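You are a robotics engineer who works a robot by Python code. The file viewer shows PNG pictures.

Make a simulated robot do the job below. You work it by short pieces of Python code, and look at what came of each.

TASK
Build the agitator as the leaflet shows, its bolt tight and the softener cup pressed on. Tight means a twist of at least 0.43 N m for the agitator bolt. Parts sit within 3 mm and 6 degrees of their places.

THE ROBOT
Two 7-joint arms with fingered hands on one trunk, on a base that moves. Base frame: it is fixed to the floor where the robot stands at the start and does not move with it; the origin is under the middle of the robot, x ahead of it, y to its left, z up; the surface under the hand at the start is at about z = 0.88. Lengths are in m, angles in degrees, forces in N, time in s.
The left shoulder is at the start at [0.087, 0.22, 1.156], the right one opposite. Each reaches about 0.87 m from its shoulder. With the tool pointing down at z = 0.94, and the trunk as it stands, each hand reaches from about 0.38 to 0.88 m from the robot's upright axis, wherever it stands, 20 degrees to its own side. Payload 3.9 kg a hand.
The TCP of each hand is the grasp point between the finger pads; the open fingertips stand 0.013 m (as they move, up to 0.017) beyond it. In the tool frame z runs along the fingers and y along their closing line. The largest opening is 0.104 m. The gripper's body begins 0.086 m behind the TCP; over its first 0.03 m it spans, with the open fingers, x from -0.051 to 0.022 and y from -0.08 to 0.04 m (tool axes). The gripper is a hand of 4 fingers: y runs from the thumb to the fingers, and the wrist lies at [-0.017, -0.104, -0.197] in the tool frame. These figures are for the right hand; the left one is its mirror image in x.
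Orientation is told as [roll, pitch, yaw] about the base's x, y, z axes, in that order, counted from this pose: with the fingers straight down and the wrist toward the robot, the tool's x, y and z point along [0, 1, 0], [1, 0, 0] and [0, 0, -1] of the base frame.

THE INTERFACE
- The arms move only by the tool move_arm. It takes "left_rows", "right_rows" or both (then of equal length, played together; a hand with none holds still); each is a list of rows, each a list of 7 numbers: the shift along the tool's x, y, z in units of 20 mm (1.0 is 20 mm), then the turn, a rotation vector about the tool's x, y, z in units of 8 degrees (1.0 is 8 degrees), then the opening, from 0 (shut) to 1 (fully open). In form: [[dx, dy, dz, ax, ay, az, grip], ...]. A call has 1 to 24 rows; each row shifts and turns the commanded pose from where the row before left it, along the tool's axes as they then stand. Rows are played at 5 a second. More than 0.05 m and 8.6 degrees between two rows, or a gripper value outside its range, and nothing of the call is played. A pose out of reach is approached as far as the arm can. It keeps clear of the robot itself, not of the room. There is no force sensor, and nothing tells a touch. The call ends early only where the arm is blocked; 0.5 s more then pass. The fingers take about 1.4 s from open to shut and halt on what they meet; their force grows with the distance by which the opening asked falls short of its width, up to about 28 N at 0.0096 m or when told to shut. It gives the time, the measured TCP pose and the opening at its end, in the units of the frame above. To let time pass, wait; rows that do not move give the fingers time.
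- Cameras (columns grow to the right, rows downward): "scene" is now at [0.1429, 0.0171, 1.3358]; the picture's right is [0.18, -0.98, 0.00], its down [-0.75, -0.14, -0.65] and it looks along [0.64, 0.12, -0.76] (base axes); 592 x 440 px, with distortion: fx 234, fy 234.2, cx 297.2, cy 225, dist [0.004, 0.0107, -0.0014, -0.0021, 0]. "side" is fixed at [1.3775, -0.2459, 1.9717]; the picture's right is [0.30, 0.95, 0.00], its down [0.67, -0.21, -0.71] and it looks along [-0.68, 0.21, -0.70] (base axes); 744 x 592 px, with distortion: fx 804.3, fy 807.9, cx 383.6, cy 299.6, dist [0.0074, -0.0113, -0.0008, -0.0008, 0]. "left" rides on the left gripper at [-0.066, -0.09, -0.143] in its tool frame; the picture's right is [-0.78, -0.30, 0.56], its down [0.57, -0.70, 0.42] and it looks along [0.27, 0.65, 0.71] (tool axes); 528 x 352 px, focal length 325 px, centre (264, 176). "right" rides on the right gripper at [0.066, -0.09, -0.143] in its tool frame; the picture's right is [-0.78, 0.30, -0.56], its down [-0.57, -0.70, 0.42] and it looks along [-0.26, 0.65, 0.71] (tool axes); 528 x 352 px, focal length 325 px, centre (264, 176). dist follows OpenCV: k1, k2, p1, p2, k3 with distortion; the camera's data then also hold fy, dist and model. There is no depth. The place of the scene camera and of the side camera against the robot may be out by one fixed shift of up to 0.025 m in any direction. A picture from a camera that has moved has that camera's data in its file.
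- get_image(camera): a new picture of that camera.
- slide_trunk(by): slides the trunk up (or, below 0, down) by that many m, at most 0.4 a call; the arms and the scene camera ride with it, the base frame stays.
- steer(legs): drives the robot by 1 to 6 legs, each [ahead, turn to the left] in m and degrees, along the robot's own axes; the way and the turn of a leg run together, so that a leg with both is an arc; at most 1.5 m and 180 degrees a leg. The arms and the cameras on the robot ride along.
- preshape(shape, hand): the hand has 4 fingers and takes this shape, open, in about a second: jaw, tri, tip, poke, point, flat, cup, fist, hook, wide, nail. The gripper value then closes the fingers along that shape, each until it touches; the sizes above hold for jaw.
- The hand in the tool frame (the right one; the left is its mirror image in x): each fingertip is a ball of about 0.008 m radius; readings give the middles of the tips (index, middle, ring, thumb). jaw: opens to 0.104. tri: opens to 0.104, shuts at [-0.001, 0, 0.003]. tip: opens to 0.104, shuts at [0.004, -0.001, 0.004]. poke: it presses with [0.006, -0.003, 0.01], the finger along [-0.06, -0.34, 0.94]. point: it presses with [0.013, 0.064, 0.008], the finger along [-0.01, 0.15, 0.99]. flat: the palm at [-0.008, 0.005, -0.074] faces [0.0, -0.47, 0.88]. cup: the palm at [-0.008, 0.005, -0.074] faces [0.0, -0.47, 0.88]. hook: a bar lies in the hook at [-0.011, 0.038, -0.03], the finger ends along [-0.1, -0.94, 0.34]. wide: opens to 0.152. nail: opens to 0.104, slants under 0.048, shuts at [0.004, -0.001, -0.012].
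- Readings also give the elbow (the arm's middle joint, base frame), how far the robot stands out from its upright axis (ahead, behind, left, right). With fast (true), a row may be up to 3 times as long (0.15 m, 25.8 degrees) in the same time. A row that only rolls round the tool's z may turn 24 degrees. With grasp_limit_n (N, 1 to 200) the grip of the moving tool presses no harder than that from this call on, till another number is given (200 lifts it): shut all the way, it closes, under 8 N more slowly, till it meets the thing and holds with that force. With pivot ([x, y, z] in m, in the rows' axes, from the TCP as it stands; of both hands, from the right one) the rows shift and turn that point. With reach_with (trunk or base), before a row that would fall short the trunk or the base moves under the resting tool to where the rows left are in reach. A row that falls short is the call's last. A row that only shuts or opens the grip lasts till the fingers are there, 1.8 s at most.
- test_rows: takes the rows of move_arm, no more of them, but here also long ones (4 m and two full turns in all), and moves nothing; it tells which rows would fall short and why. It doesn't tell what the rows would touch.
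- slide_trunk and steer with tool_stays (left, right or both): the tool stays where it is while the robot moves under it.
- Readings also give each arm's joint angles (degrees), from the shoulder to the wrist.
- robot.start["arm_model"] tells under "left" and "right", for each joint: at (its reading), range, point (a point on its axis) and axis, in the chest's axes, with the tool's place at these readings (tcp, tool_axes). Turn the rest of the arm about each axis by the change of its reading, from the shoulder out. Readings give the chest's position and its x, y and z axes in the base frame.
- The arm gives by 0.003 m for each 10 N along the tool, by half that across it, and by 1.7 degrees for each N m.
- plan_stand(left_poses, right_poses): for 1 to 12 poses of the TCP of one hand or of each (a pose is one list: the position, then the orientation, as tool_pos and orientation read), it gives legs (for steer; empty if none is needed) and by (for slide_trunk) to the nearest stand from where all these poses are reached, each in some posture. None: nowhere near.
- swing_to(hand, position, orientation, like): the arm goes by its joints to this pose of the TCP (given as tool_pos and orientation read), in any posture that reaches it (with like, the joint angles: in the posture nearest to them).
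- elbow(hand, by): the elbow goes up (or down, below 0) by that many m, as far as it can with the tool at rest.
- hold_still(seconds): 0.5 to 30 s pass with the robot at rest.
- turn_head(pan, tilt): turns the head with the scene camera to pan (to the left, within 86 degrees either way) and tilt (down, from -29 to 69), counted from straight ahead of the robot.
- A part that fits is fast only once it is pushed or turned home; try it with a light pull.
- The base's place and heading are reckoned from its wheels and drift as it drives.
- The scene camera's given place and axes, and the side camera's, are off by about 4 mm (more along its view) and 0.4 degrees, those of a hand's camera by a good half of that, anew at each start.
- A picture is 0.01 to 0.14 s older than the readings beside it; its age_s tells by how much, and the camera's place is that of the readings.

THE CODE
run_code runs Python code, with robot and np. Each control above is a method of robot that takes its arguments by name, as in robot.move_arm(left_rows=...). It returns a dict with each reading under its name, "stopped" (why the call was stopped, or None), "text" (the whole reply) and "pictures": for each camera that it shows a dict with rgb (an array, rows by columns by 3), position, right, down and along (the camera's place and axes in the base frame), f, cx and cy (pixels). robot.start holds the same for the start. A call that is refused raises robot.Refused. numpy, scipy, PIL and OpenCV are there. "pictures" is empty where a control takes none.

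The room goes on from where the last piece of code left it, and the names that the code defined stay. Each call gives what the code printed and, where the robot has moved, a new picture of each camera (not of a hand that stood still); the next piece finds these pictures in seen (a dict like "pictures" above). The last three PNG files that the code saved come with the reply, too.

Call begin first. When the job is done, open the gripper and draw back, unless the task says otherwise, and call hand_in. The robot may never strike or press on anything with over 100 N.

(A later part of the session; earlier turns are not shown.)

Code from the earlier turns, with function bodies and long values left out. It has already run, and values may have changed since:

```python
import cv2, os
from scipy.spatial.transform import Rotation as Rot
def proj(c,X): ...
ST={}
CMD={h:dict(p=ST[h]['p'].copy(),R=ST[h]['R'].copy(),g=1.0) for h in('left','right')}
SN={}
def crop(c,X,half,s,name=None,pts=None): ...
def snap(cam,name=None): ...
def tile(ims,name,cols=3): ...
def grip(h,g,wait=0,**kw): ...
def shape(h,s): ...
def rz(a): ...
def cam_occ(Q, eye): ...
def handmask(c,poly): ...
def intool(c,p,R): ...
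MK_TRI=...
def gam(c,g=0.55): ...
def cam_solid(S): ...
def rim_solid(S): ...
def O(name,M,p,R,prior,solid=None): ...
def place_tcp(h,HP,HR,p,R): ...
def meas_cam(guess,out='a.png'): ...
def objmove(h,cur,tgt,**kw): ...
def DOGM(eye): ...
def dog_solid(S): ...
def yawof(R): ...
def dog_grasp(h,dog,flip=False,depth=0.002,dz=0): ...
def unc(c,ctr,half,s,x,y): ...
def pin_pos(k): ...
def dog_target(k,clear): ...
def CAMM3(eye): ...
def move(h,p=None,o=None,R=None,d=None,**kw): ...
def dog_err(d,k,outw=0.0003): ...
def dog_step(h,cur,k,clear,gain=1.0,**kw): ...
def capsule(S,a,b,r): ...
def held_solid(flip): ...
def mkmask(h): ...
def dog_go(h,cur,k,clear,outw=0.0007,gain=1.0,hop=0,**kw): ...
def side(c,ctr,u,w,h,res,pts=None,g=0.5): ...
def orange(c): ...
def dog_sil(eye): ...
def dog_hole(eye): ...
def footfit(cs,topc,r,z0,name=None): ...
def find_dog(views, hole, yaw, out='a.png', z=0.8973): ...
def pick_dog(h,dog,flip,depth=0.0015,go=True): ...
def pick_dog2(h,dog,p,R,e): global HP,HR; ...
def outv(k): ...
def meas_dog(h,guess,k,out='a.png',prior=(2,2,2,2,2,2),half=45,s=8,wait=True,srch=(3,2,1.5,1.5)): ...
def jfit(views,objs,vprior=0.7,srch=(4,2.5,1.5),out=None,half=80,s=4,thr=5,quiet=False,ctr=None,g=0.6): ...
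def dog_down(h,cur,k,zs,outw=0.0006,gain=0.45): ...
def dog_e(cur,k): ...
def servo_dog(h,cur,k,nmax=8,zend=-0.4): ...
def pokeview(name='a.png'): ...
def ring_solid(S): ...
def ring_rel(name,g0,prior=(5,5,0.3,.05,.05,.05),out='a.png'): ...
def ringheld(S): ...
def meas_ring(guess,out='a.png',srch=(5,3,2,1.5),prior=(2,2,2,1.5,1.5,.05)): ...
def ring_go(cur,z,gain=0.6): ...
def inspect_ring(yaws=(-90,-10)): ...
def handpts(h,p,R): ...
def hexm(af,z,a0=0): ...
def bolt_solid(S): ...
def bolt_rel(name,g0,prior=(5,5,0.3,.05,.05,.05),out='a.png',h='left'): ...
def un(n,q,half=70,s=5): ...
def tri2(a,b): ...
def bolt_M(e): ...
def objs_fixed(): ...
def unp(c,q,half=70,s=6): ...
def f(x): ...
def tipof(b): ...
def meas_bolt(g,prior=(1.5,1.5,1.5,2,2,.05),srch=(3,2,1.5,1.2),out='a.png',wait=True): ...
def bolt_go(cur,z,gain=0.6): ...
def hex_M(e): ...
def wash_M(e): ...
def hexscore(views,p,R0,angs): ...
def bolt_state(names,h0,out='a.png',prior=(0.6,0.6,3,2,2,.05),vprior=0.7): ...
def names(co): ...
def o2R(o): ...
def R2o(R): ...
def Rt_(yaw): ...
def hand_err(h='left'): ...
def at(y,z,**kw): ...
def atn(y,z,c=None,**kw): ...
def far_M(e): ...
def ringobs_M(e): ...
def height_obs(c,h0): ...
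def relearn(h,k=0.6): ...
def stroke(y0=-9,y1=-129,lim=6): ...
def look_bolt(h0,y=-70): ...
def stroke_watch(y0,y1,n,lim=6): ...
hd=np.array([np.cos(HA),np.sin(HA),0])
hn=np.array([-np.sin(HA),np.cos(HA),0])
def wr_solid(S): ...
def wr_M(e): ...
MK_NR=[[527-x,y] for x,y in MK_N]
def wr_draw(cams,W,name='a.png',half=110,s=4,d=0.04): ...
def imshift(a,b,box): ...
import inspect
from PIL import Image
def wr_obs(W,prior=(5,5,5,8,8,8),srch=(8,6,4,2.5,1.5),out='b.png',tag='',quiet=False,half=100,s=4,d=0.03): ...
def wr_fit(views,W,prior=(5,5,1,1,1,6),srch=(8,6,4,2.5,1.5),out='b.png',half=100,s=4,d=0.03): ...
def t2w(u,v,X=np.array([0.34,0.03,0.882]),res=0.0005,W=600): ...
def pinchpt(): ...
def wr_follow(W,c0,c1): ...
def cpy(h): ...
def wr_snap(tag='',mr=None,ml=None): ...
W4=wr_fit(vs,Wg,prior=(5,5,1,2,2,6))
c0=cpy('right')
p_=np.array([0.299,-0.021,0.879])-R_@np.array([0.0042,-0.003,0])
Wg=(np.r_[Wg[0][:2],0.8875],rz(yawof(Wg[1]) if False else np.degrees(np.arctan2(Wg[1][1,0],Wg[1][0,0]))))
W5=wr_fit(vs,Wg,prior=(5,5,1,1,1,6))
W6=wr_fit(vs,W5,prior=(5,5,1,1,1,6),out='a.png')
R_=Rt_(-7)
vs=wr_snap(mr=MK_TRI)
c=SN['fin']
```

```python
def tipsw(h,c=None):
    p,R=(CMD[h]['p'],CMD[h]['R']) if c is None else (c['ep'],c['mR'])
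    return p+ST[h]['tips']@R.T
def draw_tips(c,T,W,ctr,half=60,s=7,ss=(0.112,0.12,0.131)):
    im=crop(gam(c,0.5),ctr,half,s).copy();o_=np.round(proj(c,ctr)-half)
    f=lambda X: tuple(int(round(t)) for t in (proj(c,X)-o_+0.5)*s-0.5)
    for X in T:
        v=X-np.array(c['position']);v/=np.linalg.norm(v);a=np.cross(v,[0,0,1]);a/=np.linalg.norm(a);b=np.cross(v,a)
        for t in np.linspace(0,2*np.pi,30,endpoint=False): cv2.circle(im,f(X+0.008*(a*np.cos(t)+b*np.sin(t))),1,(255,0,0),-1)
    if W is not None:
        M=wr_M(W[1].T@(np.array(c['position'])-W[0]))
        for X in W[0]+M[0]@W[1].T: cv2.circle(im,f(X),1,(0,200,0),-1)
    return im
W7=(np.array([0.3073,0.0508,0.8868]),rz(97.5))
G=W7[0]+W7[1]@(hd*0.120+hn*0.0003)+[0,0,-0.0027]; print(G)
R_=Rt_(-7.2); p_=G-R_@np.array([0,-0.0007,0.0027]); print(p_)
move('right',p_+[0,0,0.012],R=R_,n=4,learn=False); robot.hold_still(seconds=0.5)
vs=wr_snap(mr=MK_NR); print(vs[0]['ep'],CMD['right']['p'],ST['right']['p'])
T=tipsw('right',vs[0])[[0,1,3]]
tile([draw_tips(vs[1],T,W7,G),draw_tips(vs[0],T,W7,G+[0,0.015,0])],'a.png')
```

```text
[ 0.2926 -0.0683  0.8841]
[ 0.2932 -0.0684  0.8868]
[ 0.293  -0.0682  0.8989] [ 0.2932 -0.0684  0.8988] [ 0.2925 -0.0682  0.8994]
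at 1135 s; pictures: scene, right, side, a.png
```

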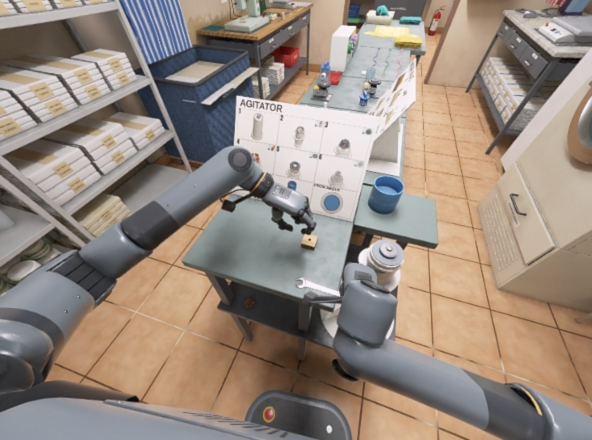

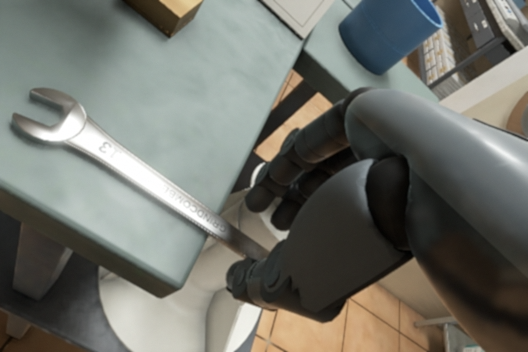

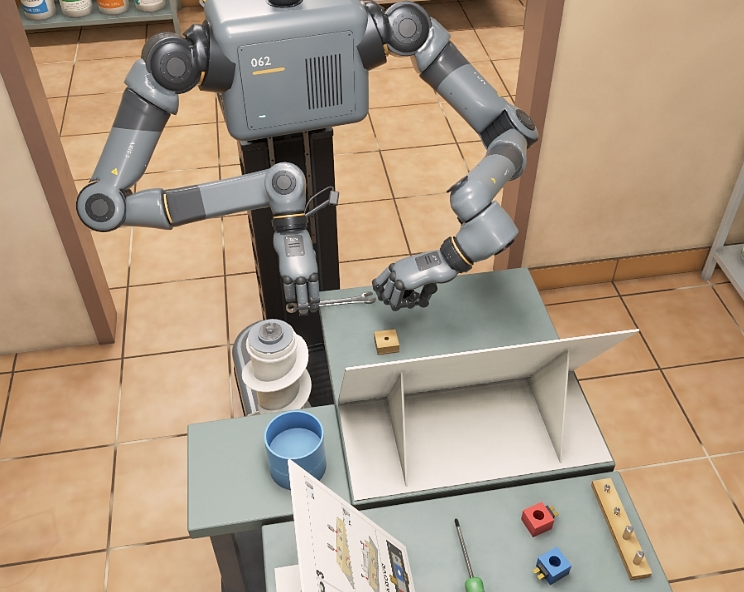

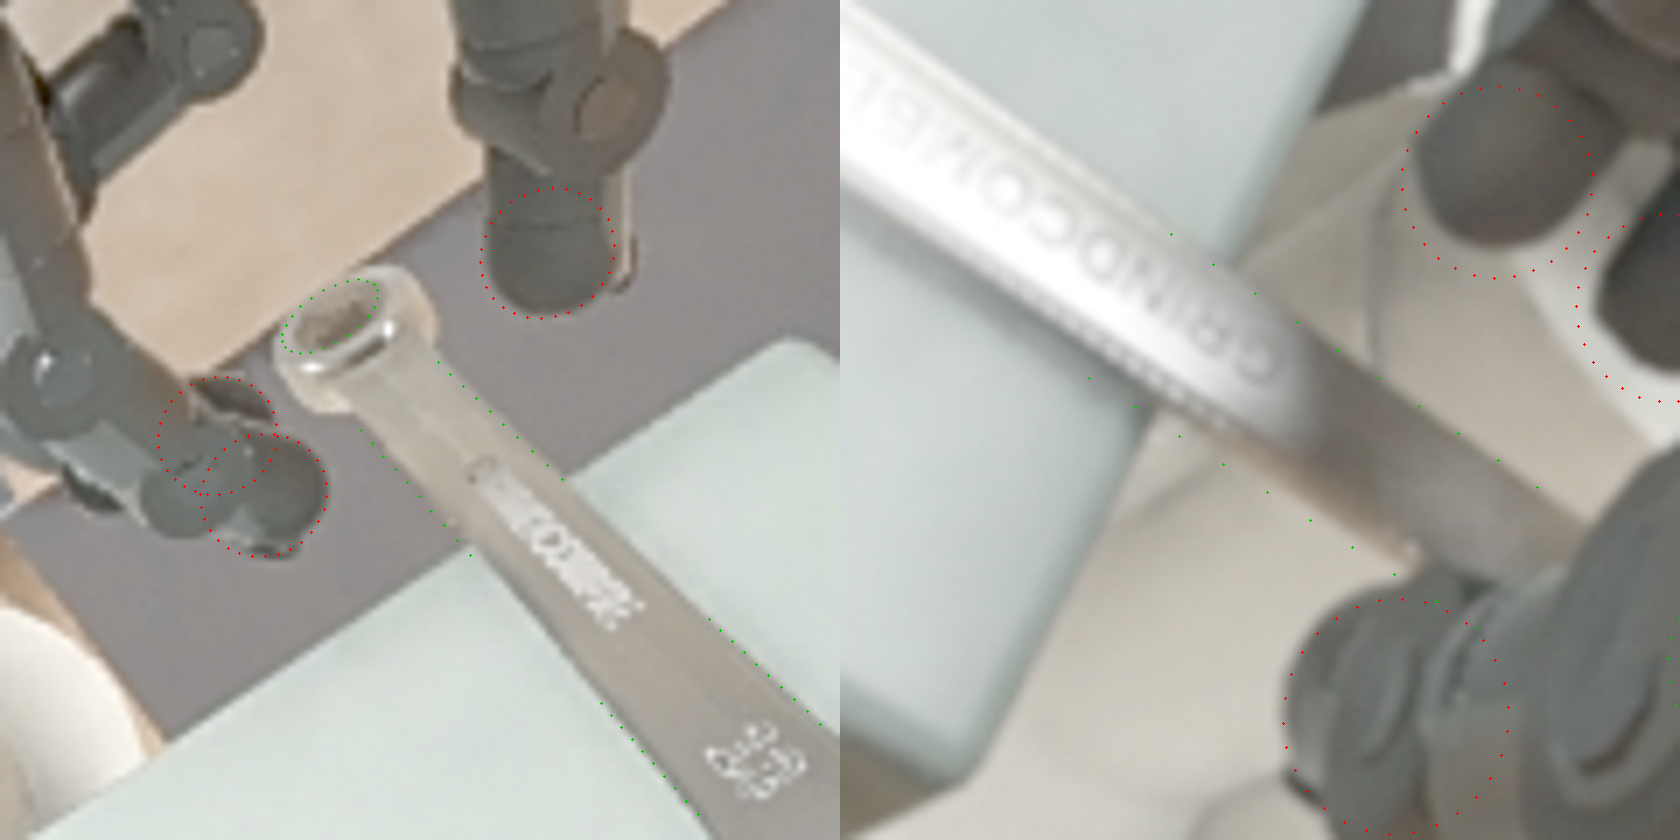

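```python
move('right',p_+[0,0,-0.0013],R=R_,n=3,learn=False); robot.hold_still(seconds=0.5)
grip('right',0.18,1,grasp_limit_n=10)
vs=wr_snap(mr=MK_NR); T=tipsw('right',vs[0])[[0,1,3]]
tile([draw_tips(vs[1],T,W7,G),draw_tips(vs[0],T,W7,G+[0,0.015,0])],'a.png')
print(ST['right']['tips'].tolist(),vs[0]['ep'],ST['right']['p'])
```

```text
[[0.0072, 0.0179, 0.0034], [-0.0101, 0.0184, 0.0043], [-0.0296, -0.0076, -0.0539], [-0.0001, -0.0163, 0.0032]] [ 0.2935 -0.0695  0.8858] [ 0.2932 -0.0689  0.8847]
at 1137 s; pictures: scene, right, side, a.png
```

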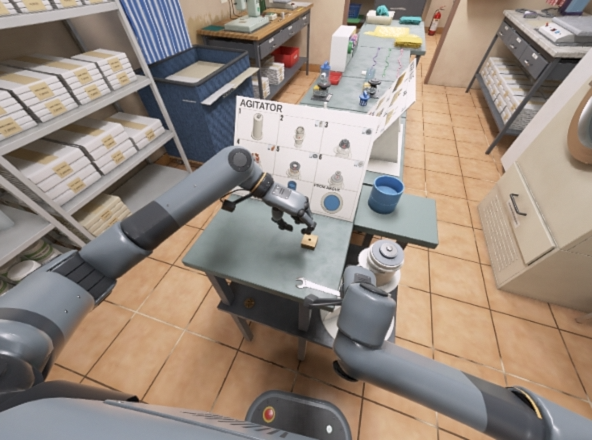

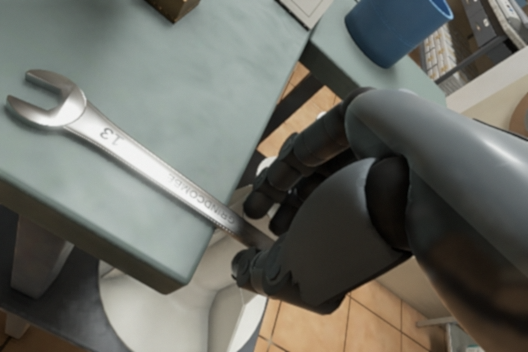

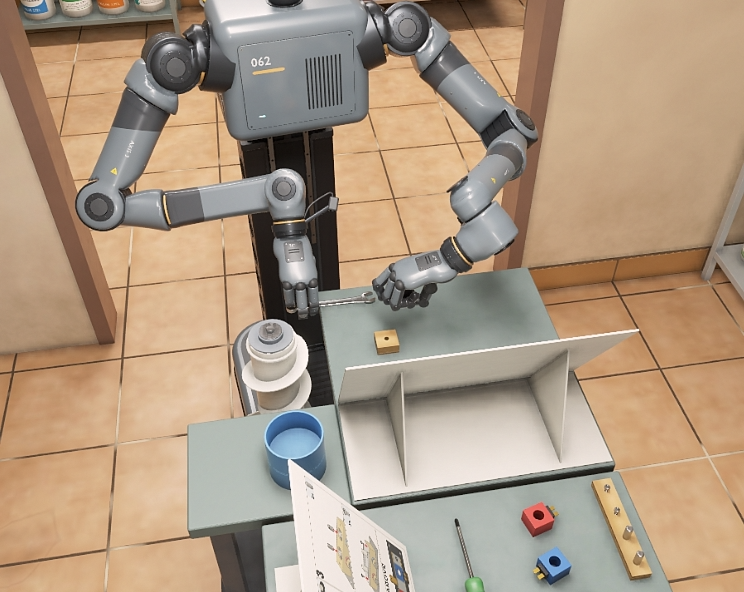

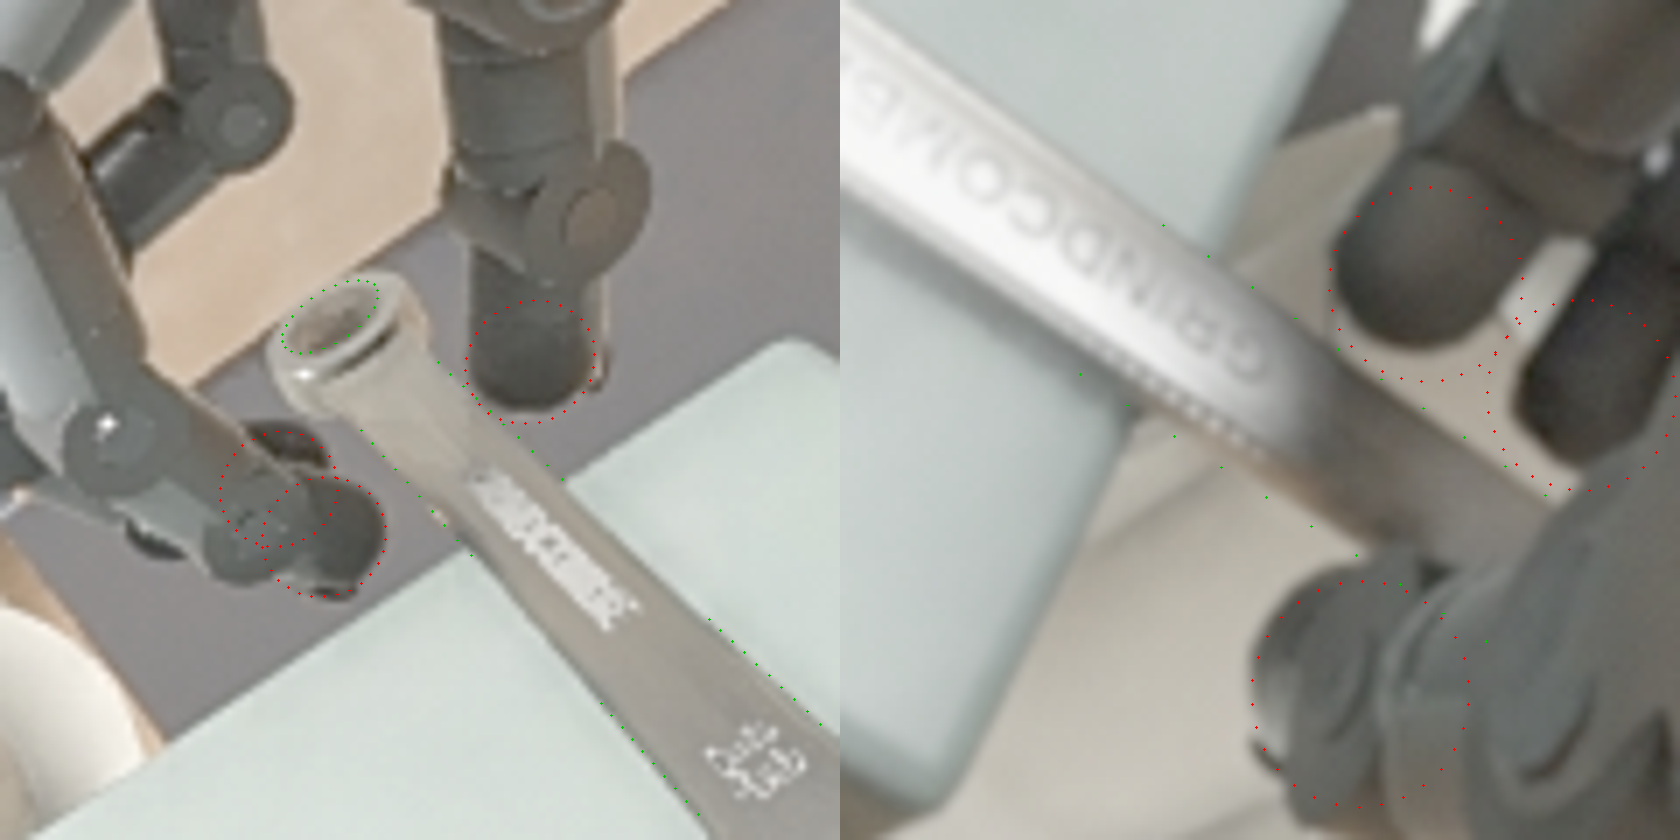

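```python
move('right',d=CMD['right']['R']@np.array([0,-0.0017,0]),n=1,learn=False)
grip('right',0.11,1,grasp_limit_n=10); print(ST['right']['gap'],ST['right']['tips'].tolist())
grip('right',0.0,2,grasp_limit_n=10); print(ST['right']['gap'],ST['right']['tips'].tolist())
vs=wr_snap(mr=MK_NR); W8=wr_fit(vs,W7,prior=(3,3,2,4,4,4),out=None,srch=(5,4,2.5,1.5)); T=tipsw('right',vs[0])[[0,1,3]]
tile([draw_tips(vs[1],T,W8,G),draw_tips(vs[0],T,W8,G+[0,0.015,0])],'a.png')
```

```text
0.0129 [[0.0087, 0.0133, 0.0041], [-0.0108, 0.0134, 0.0034], [-0.0302, -0.0069, -0.0598], [0.0, -0.0123, 0.0022]]
0.0113 [[0.0087, 0.0133, 0.0041], [-0.0108, 0.0134, 0.0034], [-0.0301, -0.0053, -0.0637], [0.0, -0.0123, 0.0022]]
wr [0.308  0.0519 0.8879] rpy [ 5.4 -2.2 97.3] n [73, 117]
view shifts [[-0.4, 0.4, -0.0], [0.4, -0.5, -0.1]]
pitch(handle up) -0.8 roll -5.7 at s=71 [ 0.2989 -0.0185  0.887 ] handle dir 82.7
at 1140 s; pictures: scene, right, side, a.png
```

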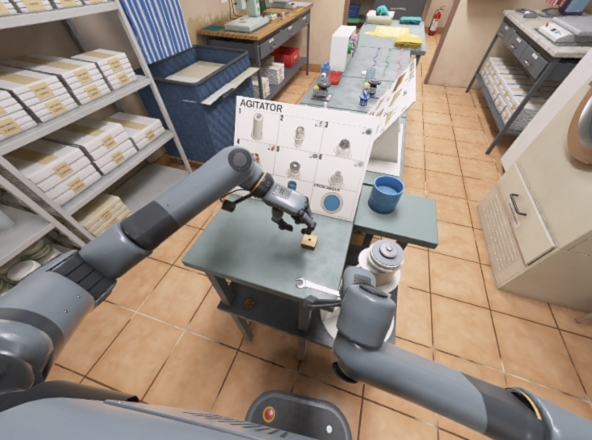

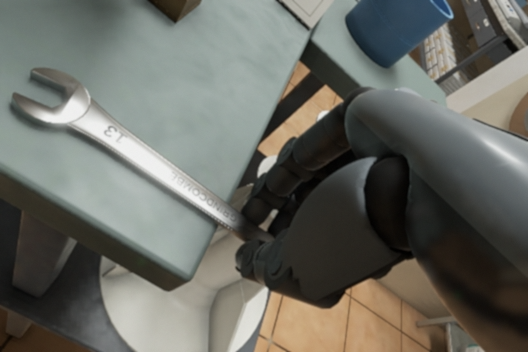

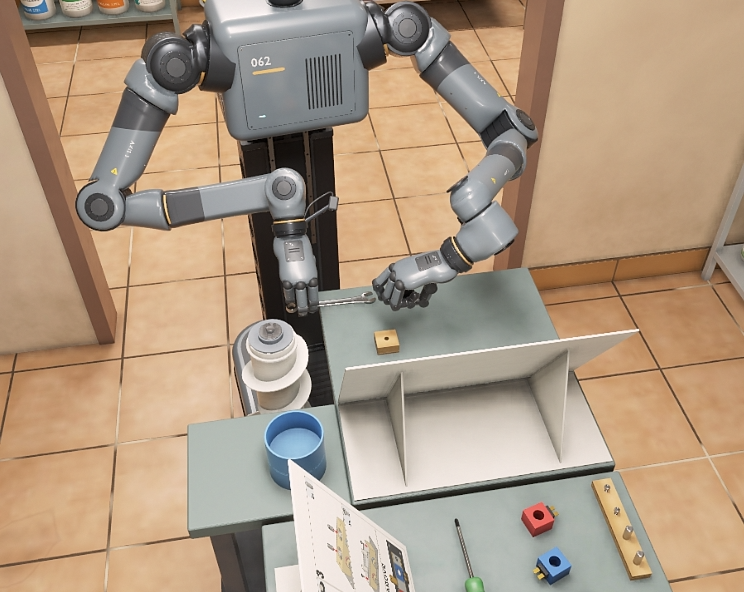

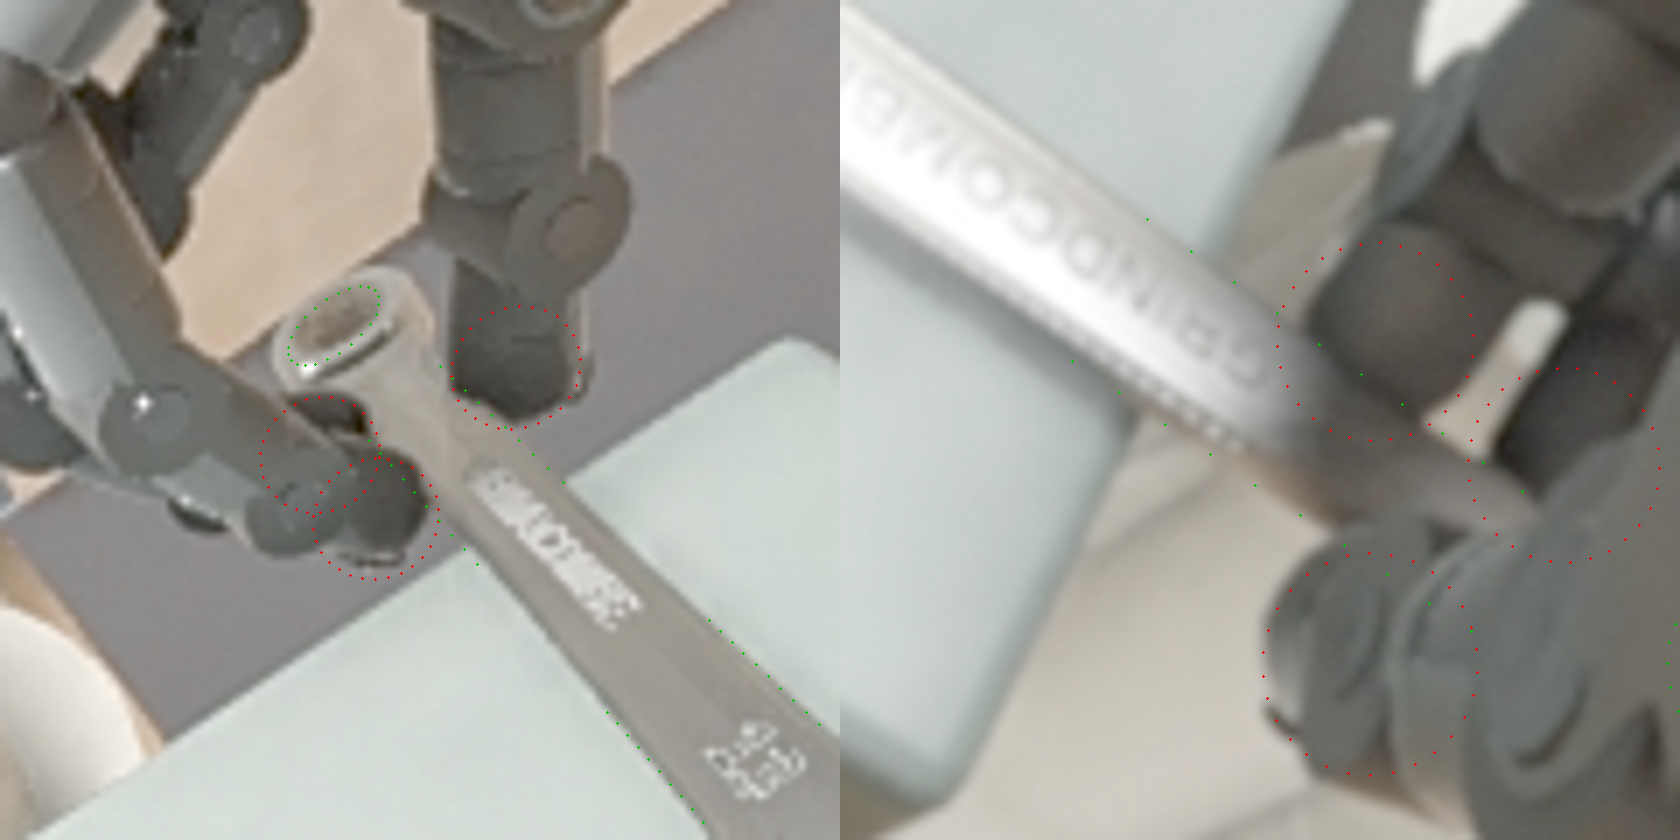

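```python
def wr_tool(vs,W):
    ip,iR=intool(vs[0],*W); print('in tool',ip,'hd',(iR@hd).round(3),'hn',(iR@hn).round(3),'grip pt',ip+iR@(hd*0.12+[0,0,-0.0027])); return ip,iR
grip('right',0.0,2,grasp_limit_n=20); print(ST['right']['gap'],ST['right']['tips'].tolist())
a0=snap('right')
move('right',d=[0,0,0.006],n=2,learn=False); robot.hold_still(seconds=1.0); print(ST['right']['gap'],ST['right']['tips'].tolist())
vs=wr_snap(mr=MK_NR); W9=wr_fit(vs,(W8[0]+[0,0,0.005],rz(97.4)),prior=(3,3,3,4,4,4),out='b.png',srch=(6,4,2.5,1.5),d=0.06,half=130,s=3); wr_tool(vs,W9)
```

```text
0.0097 [[0.0087, 0.0133, 0.0041], [-0.0109, 0.0114, 0.0033], [-0.0301, -0.0053, -0.0637], [-0.0001, -0.0109, 0.0025]]
0.0097 [[0.0087, 0.0133, 0.0041], [-0.0109, 0.0114, 0.0033], [-0.0301, -0.0053, -0.0637], [-0.0001, -0.0109, 0.0025]]
wr [0.309  0.0509 0.8895] rpy [ 7.7 -0.2 96.3] n [62, 108]
view shifts [[-0.2, 0.0, 0.3], [0.1, 0.0, -0.1]]
pitch(handle up) 1.8 roll -7.5 at s=71 [ 0.2988 -0.0194  0.8917] handle dir 81.7
in tool [0.1208 0.0026 0.0018] hd [-0.999 -0.018 -0.026] hn [-0.022  0.988  0.15 ] grip pt [0.0008 0.     0.0013]
at 1143 s; pictures: scene, right, side, b.png
```

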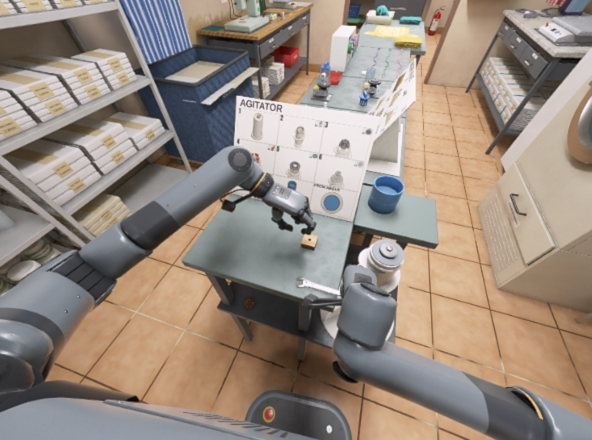

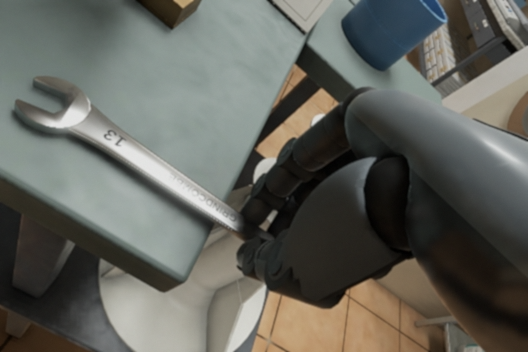

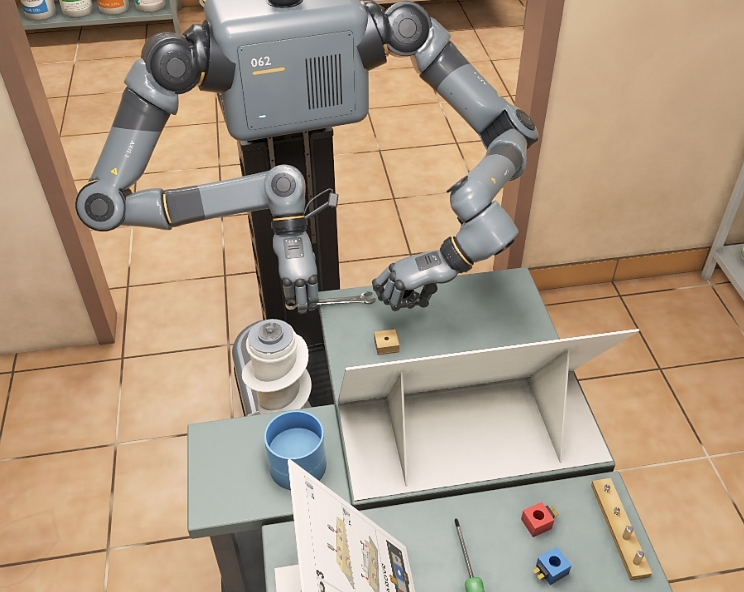

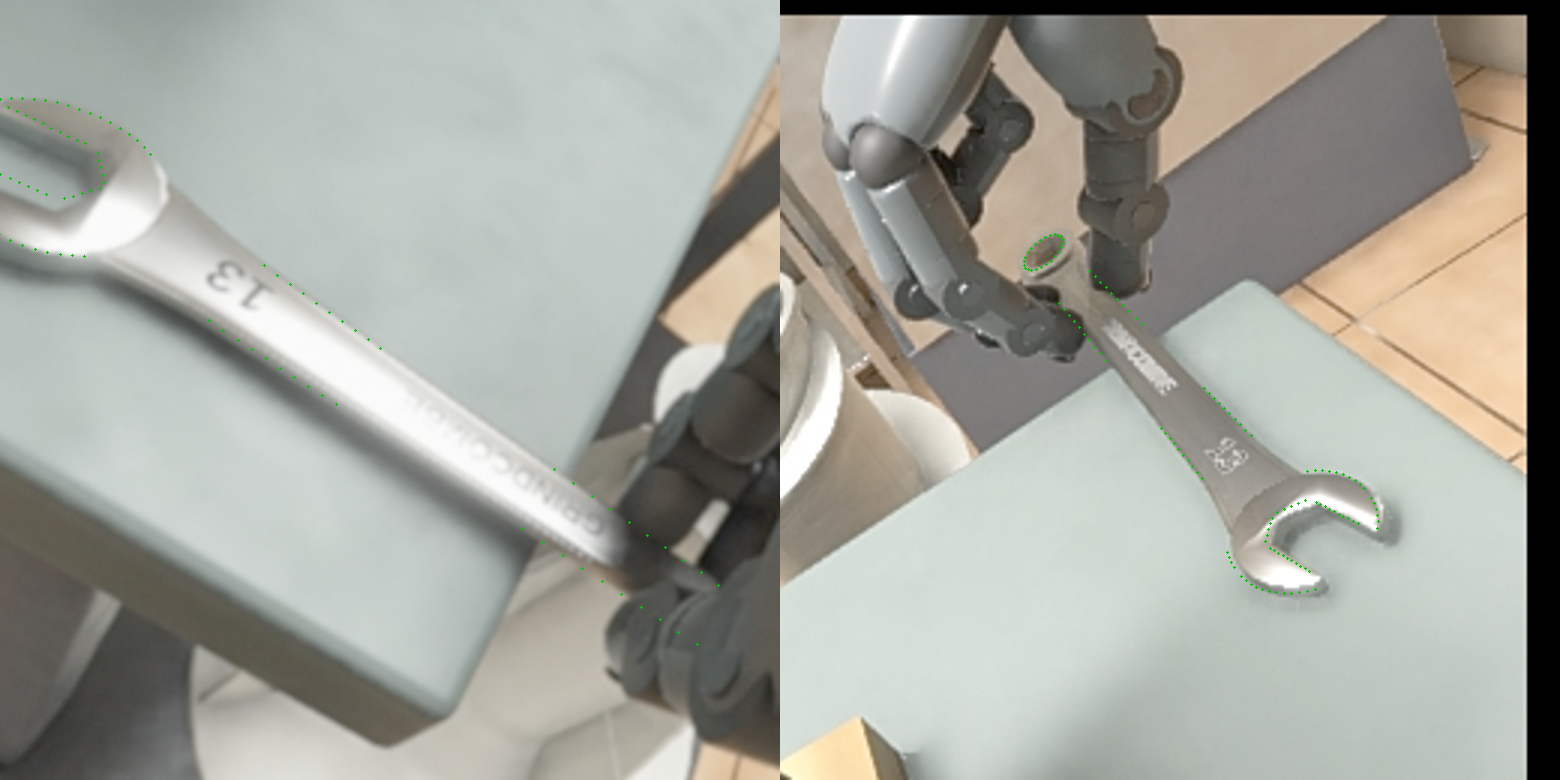

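```python
a1=vs[0]
move('right',d=[0,0,0.008],n=2,learn=False); robot.hold_still(seconds=1.0); print(ST['right']['gap'],ST['right']['tips'].tolist())
vs=wr_snap(mr=MK_NR); W10=wr_fit(vs,(W9[0]+[0,0,0.005],W9[1]),prior=(3,3,4,6,6,4),out='b.png',srch=(8,6,4,2.5,1.5),d=0.03,half=100,s=4); wr_tool(vs,W10)
tile([np.array(Image.fromarray(c['rgb'][40:300,0:300]).resize((600,520),Image.BICUBIC)) for c in (a0,a1,vs[0])],'a.png')
```

```text
0.0097 [[0.0087, 0.0133, 0.0041], [-0.0109, 0.0114, 0.0033], [-0.0301, -0.0053, -0.0637], [-0.0001, -0.0109, 0.0025]]
wr [0.3092 0.0503 0.8938] rpy [ 0.5  1.3 97.7] n [80, 103]
view shifts [[0.1, -0.3, -0.1], [-0.1, 0.3, 0.1]]
pitch(handle up) 1.4 roll -0.1 at s=71 [ 0.3006 -0.0202  0.8955] handle dir 83.0
in tool [0.1202 0.003  0.0056] hd [-1.     0.003 -0.019] hn [0.002 1.    0.023] grip pt [0.0001 0.0032 0.006 ]
at 1144 s; pictures: scene, right, side, b.png, a.png
```

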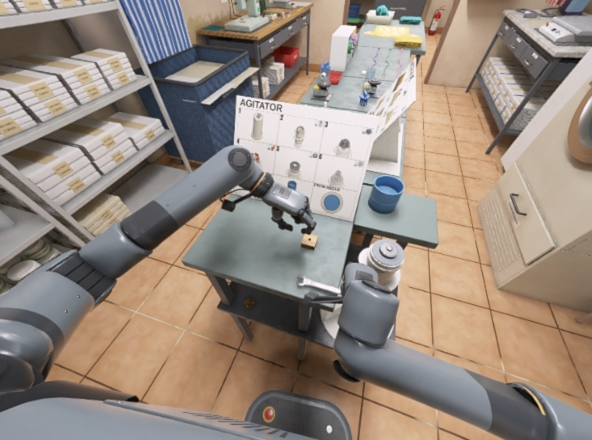

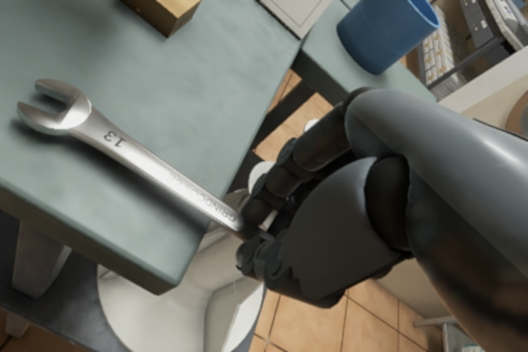

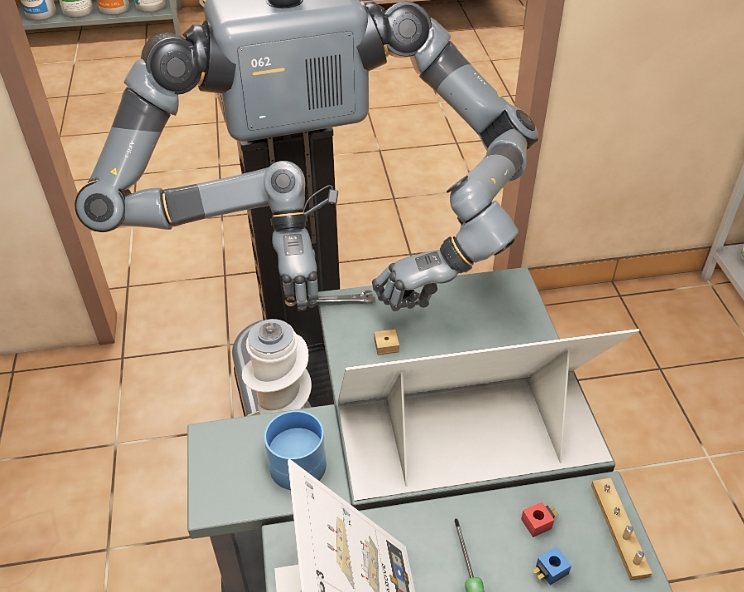

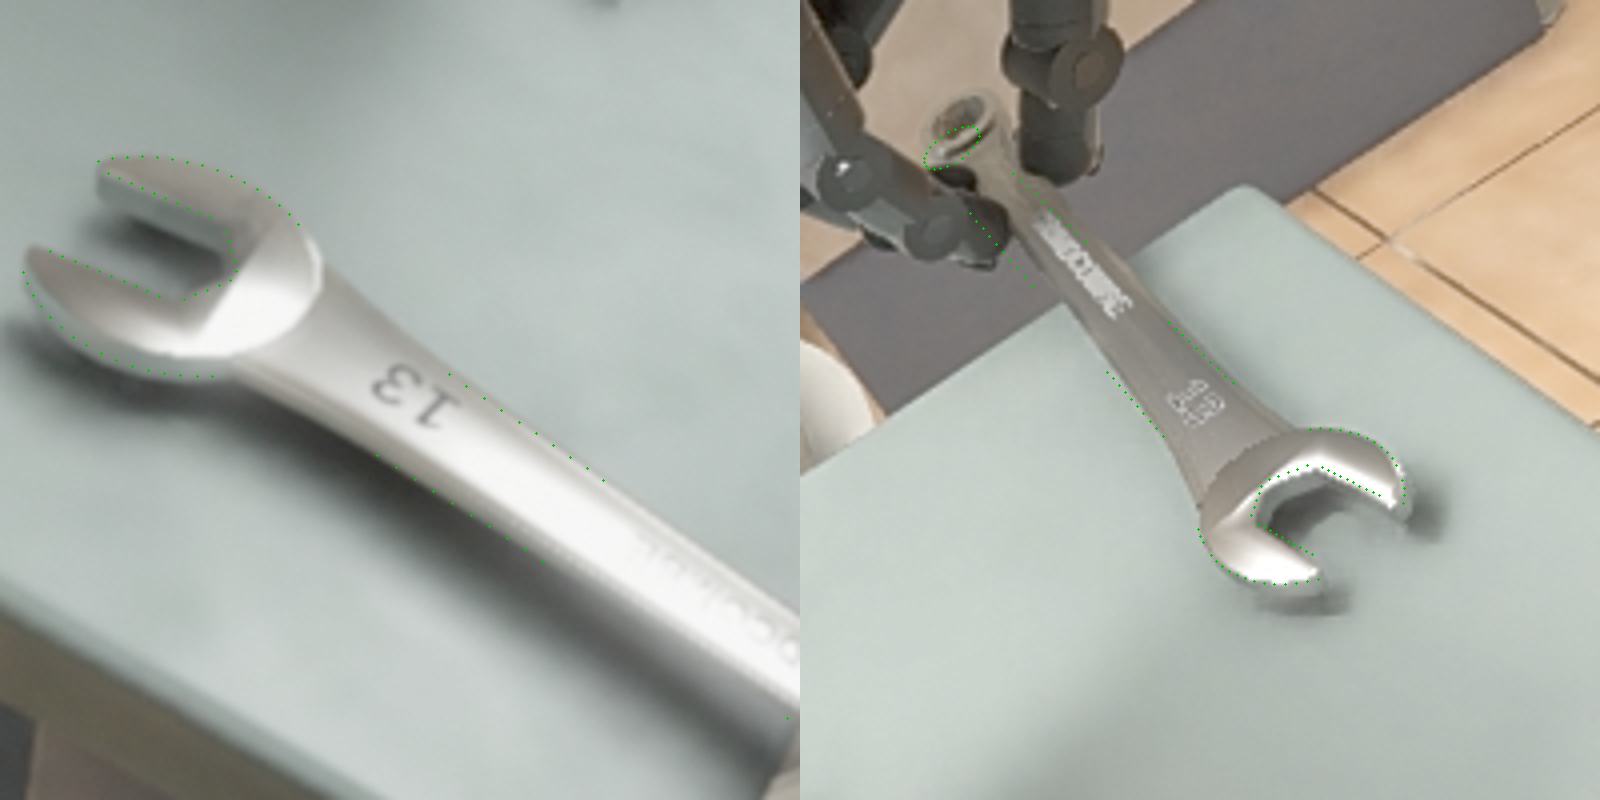

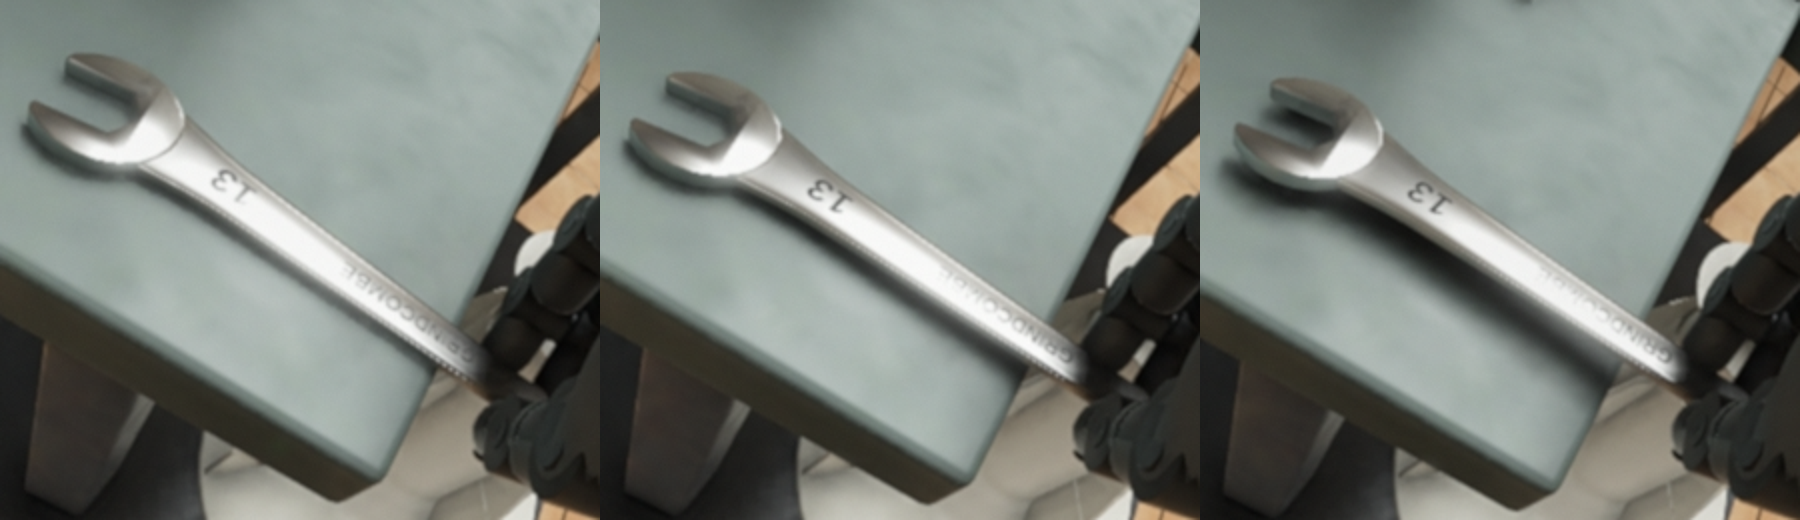

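```python
a2=vs[0]
robot.hold_still(seconds=10)
a3=snap('right'); 
print(imshift(a2,a3,(10,70,130,160)), ST['right']['tips'].tolist())
tile([np.array(Image.fromarray(c['rgb'][40:300,0:300]).resize((900,780),Image.BICUBIC)) for c in (a2,a3)],'a.png')
```

```text
[-0.3713  3.346 ] [[0.0087, 0.0133, 0.0041], [-0.0109, 0.0114, 0.0033], [-0.0301, -0.0053, -0.0637], [-0.0001, -0.0109, 0.0025]]
at 1154 s; pictures: scene, side, a.png
```

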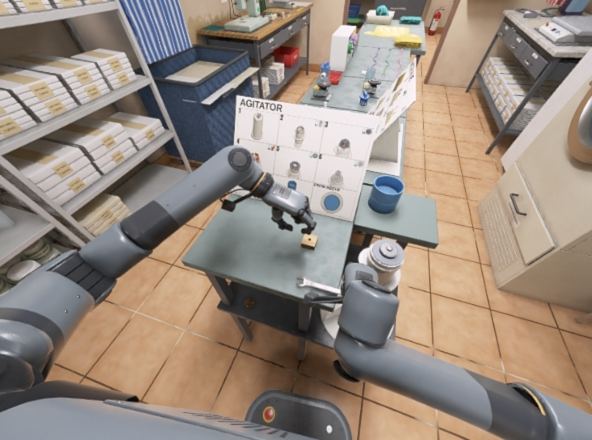

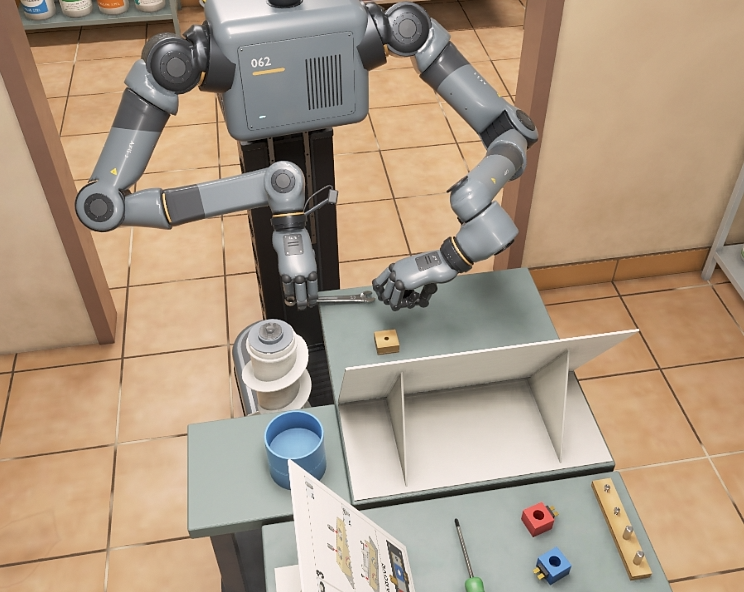

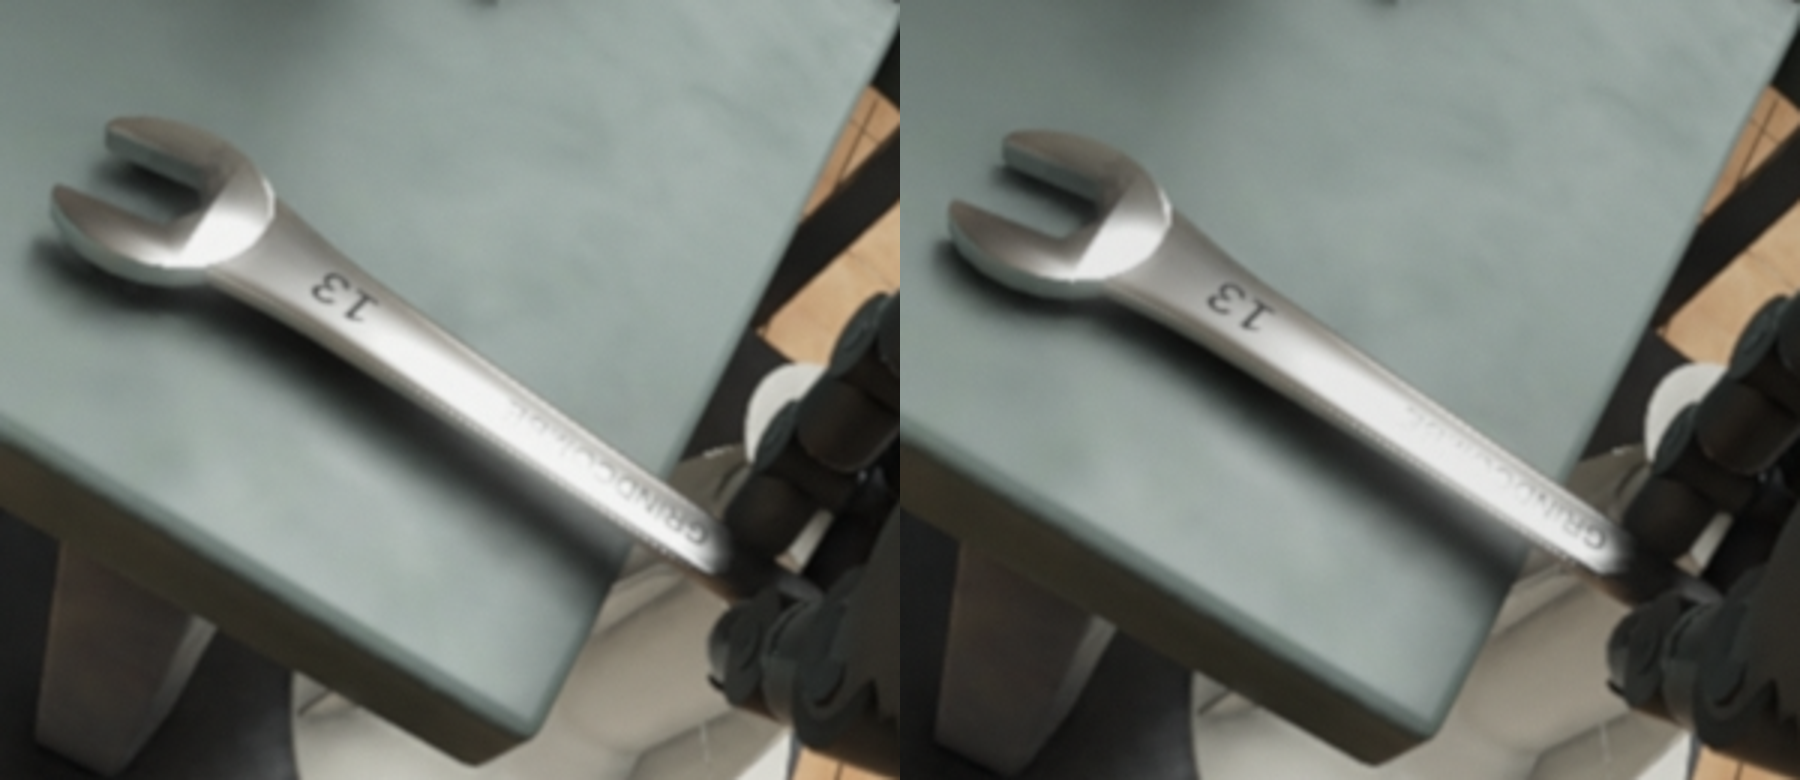

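```python
vs=wr_snap(mr=MK_NR)
from scipy.ndimage import map_coordinates, gaussian_filter
from scipy.optimize import minimize, differential_evolution
def gradim(c,sig=0.8):
    I=(c['rgb'].astype(np.float32)/255)**0.6
    gx=np.stack([gaussian_filter(I[...,k],sig,order=(0,1)) for k in range(3)],-1);gy=np.stack([gaussian_filter(I[...,k],sig,order=(1,0)) for k in range(3)],-1)
    return gx,gy
def wr_search(views,W,rng=(4,4,5,12,5,4),occl=None,seed=0,M=None,piv=None,sat=0.02,maxiter=60,sig=(1.2,0.8)):
    M=M or wr_M; D=[]
    for c in views:
        Mv=M(W[1].T@(np.array(c['position'])-W[0]));P=W[0]+Mv[0]@W[1].T;uv=proj(c,P)
        ok=(uv[:,0]>4)&(uv[:,0]<523)&(uv[:,1]>4)&(uv[:,1]<347)
        s=Mv[0]@hd; ok&=~((s>0.095)&(s<0.14))
        if c.get('mask') is not None: ok&=c['mask'][np.clip(uv[:,1].astype(int),0,351),np.clip(uv[:,0].astype(int),0,527)]==0
        if c['cam']=='right': ok&=s<0.1
        if occl is not None: ok&=occl(c,P)
        D.append((c,Mv[0][ok],Mv[1][ok]))
    B=np.c_[hd,hn,[0,0,1]]
    def pose(x):
        dR=Rot.from_rotvec(W[1]@B@np.radians(x[3:6])).as_matrix(); return W[0]+x[:3]*1e-3,dR@W[1]
    x=None
    for sg in sig:
        Gs=[gradim(c,sg) for c,_,_ in D]
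        def f(x):
            p,R=pose(x);t=0
            for (c,Q,Tn),(gx,gy) in zip(D,Gs):
                P=p+Q@R.T;u=proj(c,P);v=proj(c,P+1e-4*Tn@R.T)-u;v/=np.linalg.norm(v,axis=1)[:,None]
                uu=u.astype(np.float32)[None]
                a=cv2.remap(gx,uu,None,cv2.INTER_LINEAR)[0];b=cv2.remap(gy,uu,None,cv2.INTER_LINEAR)[0]
                e=np.linalg.norm(a*(-v[:,1:2])+b*v[:,0:1],axis=1);t+=np.tanh(e/(sat*3)).sum()
            return -t
        if x is None: x=differential_evolution(f,[(-r,r) for r in rng],seed=seed,maxiter=maxiter,popsize=12,tol=1e-3,polish=False).x
        so=minimize(f,x,method='Nelder-Mead',options=dict(initial_simplex=np.vstack([x,x+np.diag([.4,.4,.4,1.5,.4,.4])]),xatol=0.03,fatol=0.02));x=so.x
    print('search',x.round(1),'score',round(-so.fun/sum(len(d[1]) for d in D),3))
    return pose(x)
def wr_rep(W):
    h=W[1]@hd; n=W[1]@hn
    print('head',W[0],'pitch(handle up)',np.degrees(np.arcsin(h[2])).round(1),'roll',np.degrees(np.arcsin(n[2])).round(1),'handle dir',np.degrees(np.arctan2(-h[1],-h[0])).round(1),'opening',np.degrees(np.arctan2(W[1][1,0],W[1][0,0])).round(1))
def wr_make(head,dirn,pitch,roll):
    R=rz(dirn+14.7);return np.array(head,float),Rot.from_rotvec(R@hn*np.radians(-pitch)).as_matrix()@Rot.from_rotvec(R@hd*np.radians(roll)).as_matrix()@R
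Wg=wr_make([0.309,0.0505,0.891],82,4,-10); wr_rep(Wg)
import time;t0=time.time()
for sd_ in (0,1):
    W11=wr_search(vs,Wg,seed=sd_); wr_rep(W11); wr_tool(vs,W11)
print(time.time()-t0)
wr_draw(vs,W11,'b.png',half=100,s=4,d=0.035)
```

```text
head [0.309  0.0505 0.891 ] pitch(handle up) 4.0 roll -10.0 handle dir 82.0 opening 96.5
search [-1.  -1.  -2.  -5.2 -0.6  1.7] score 0.747
head [0.308  0.0495 0.889 ] pitch(handle up) 4.2 roll -15.3 handle dir 83.8 opening 97.9
in tool [0.1193 0.0018 0.0104] hd [-0.998  0.016 -0.068] hn [-0.003  0.959  0.284] grip pt [-0.0006  0.003   0.0048]
search [-0.7 -0.1  0.1 12.4 -0.8 -0.4] score 0.774
head [0.3083 0.0504 0.8911] pitch(handle up) 4.9 roll 2.4 handle dir 81.7 opening 96.5
in tool [0.1202 0.002  0.0083] hd [-0.997 -0.019 -0.08 ] hn [-0.017  1.    -0.021] grip pt [ 0.0004 -0.0002  0.0013]
10.442273616790771
at 1154 s; pictures: b.png
```

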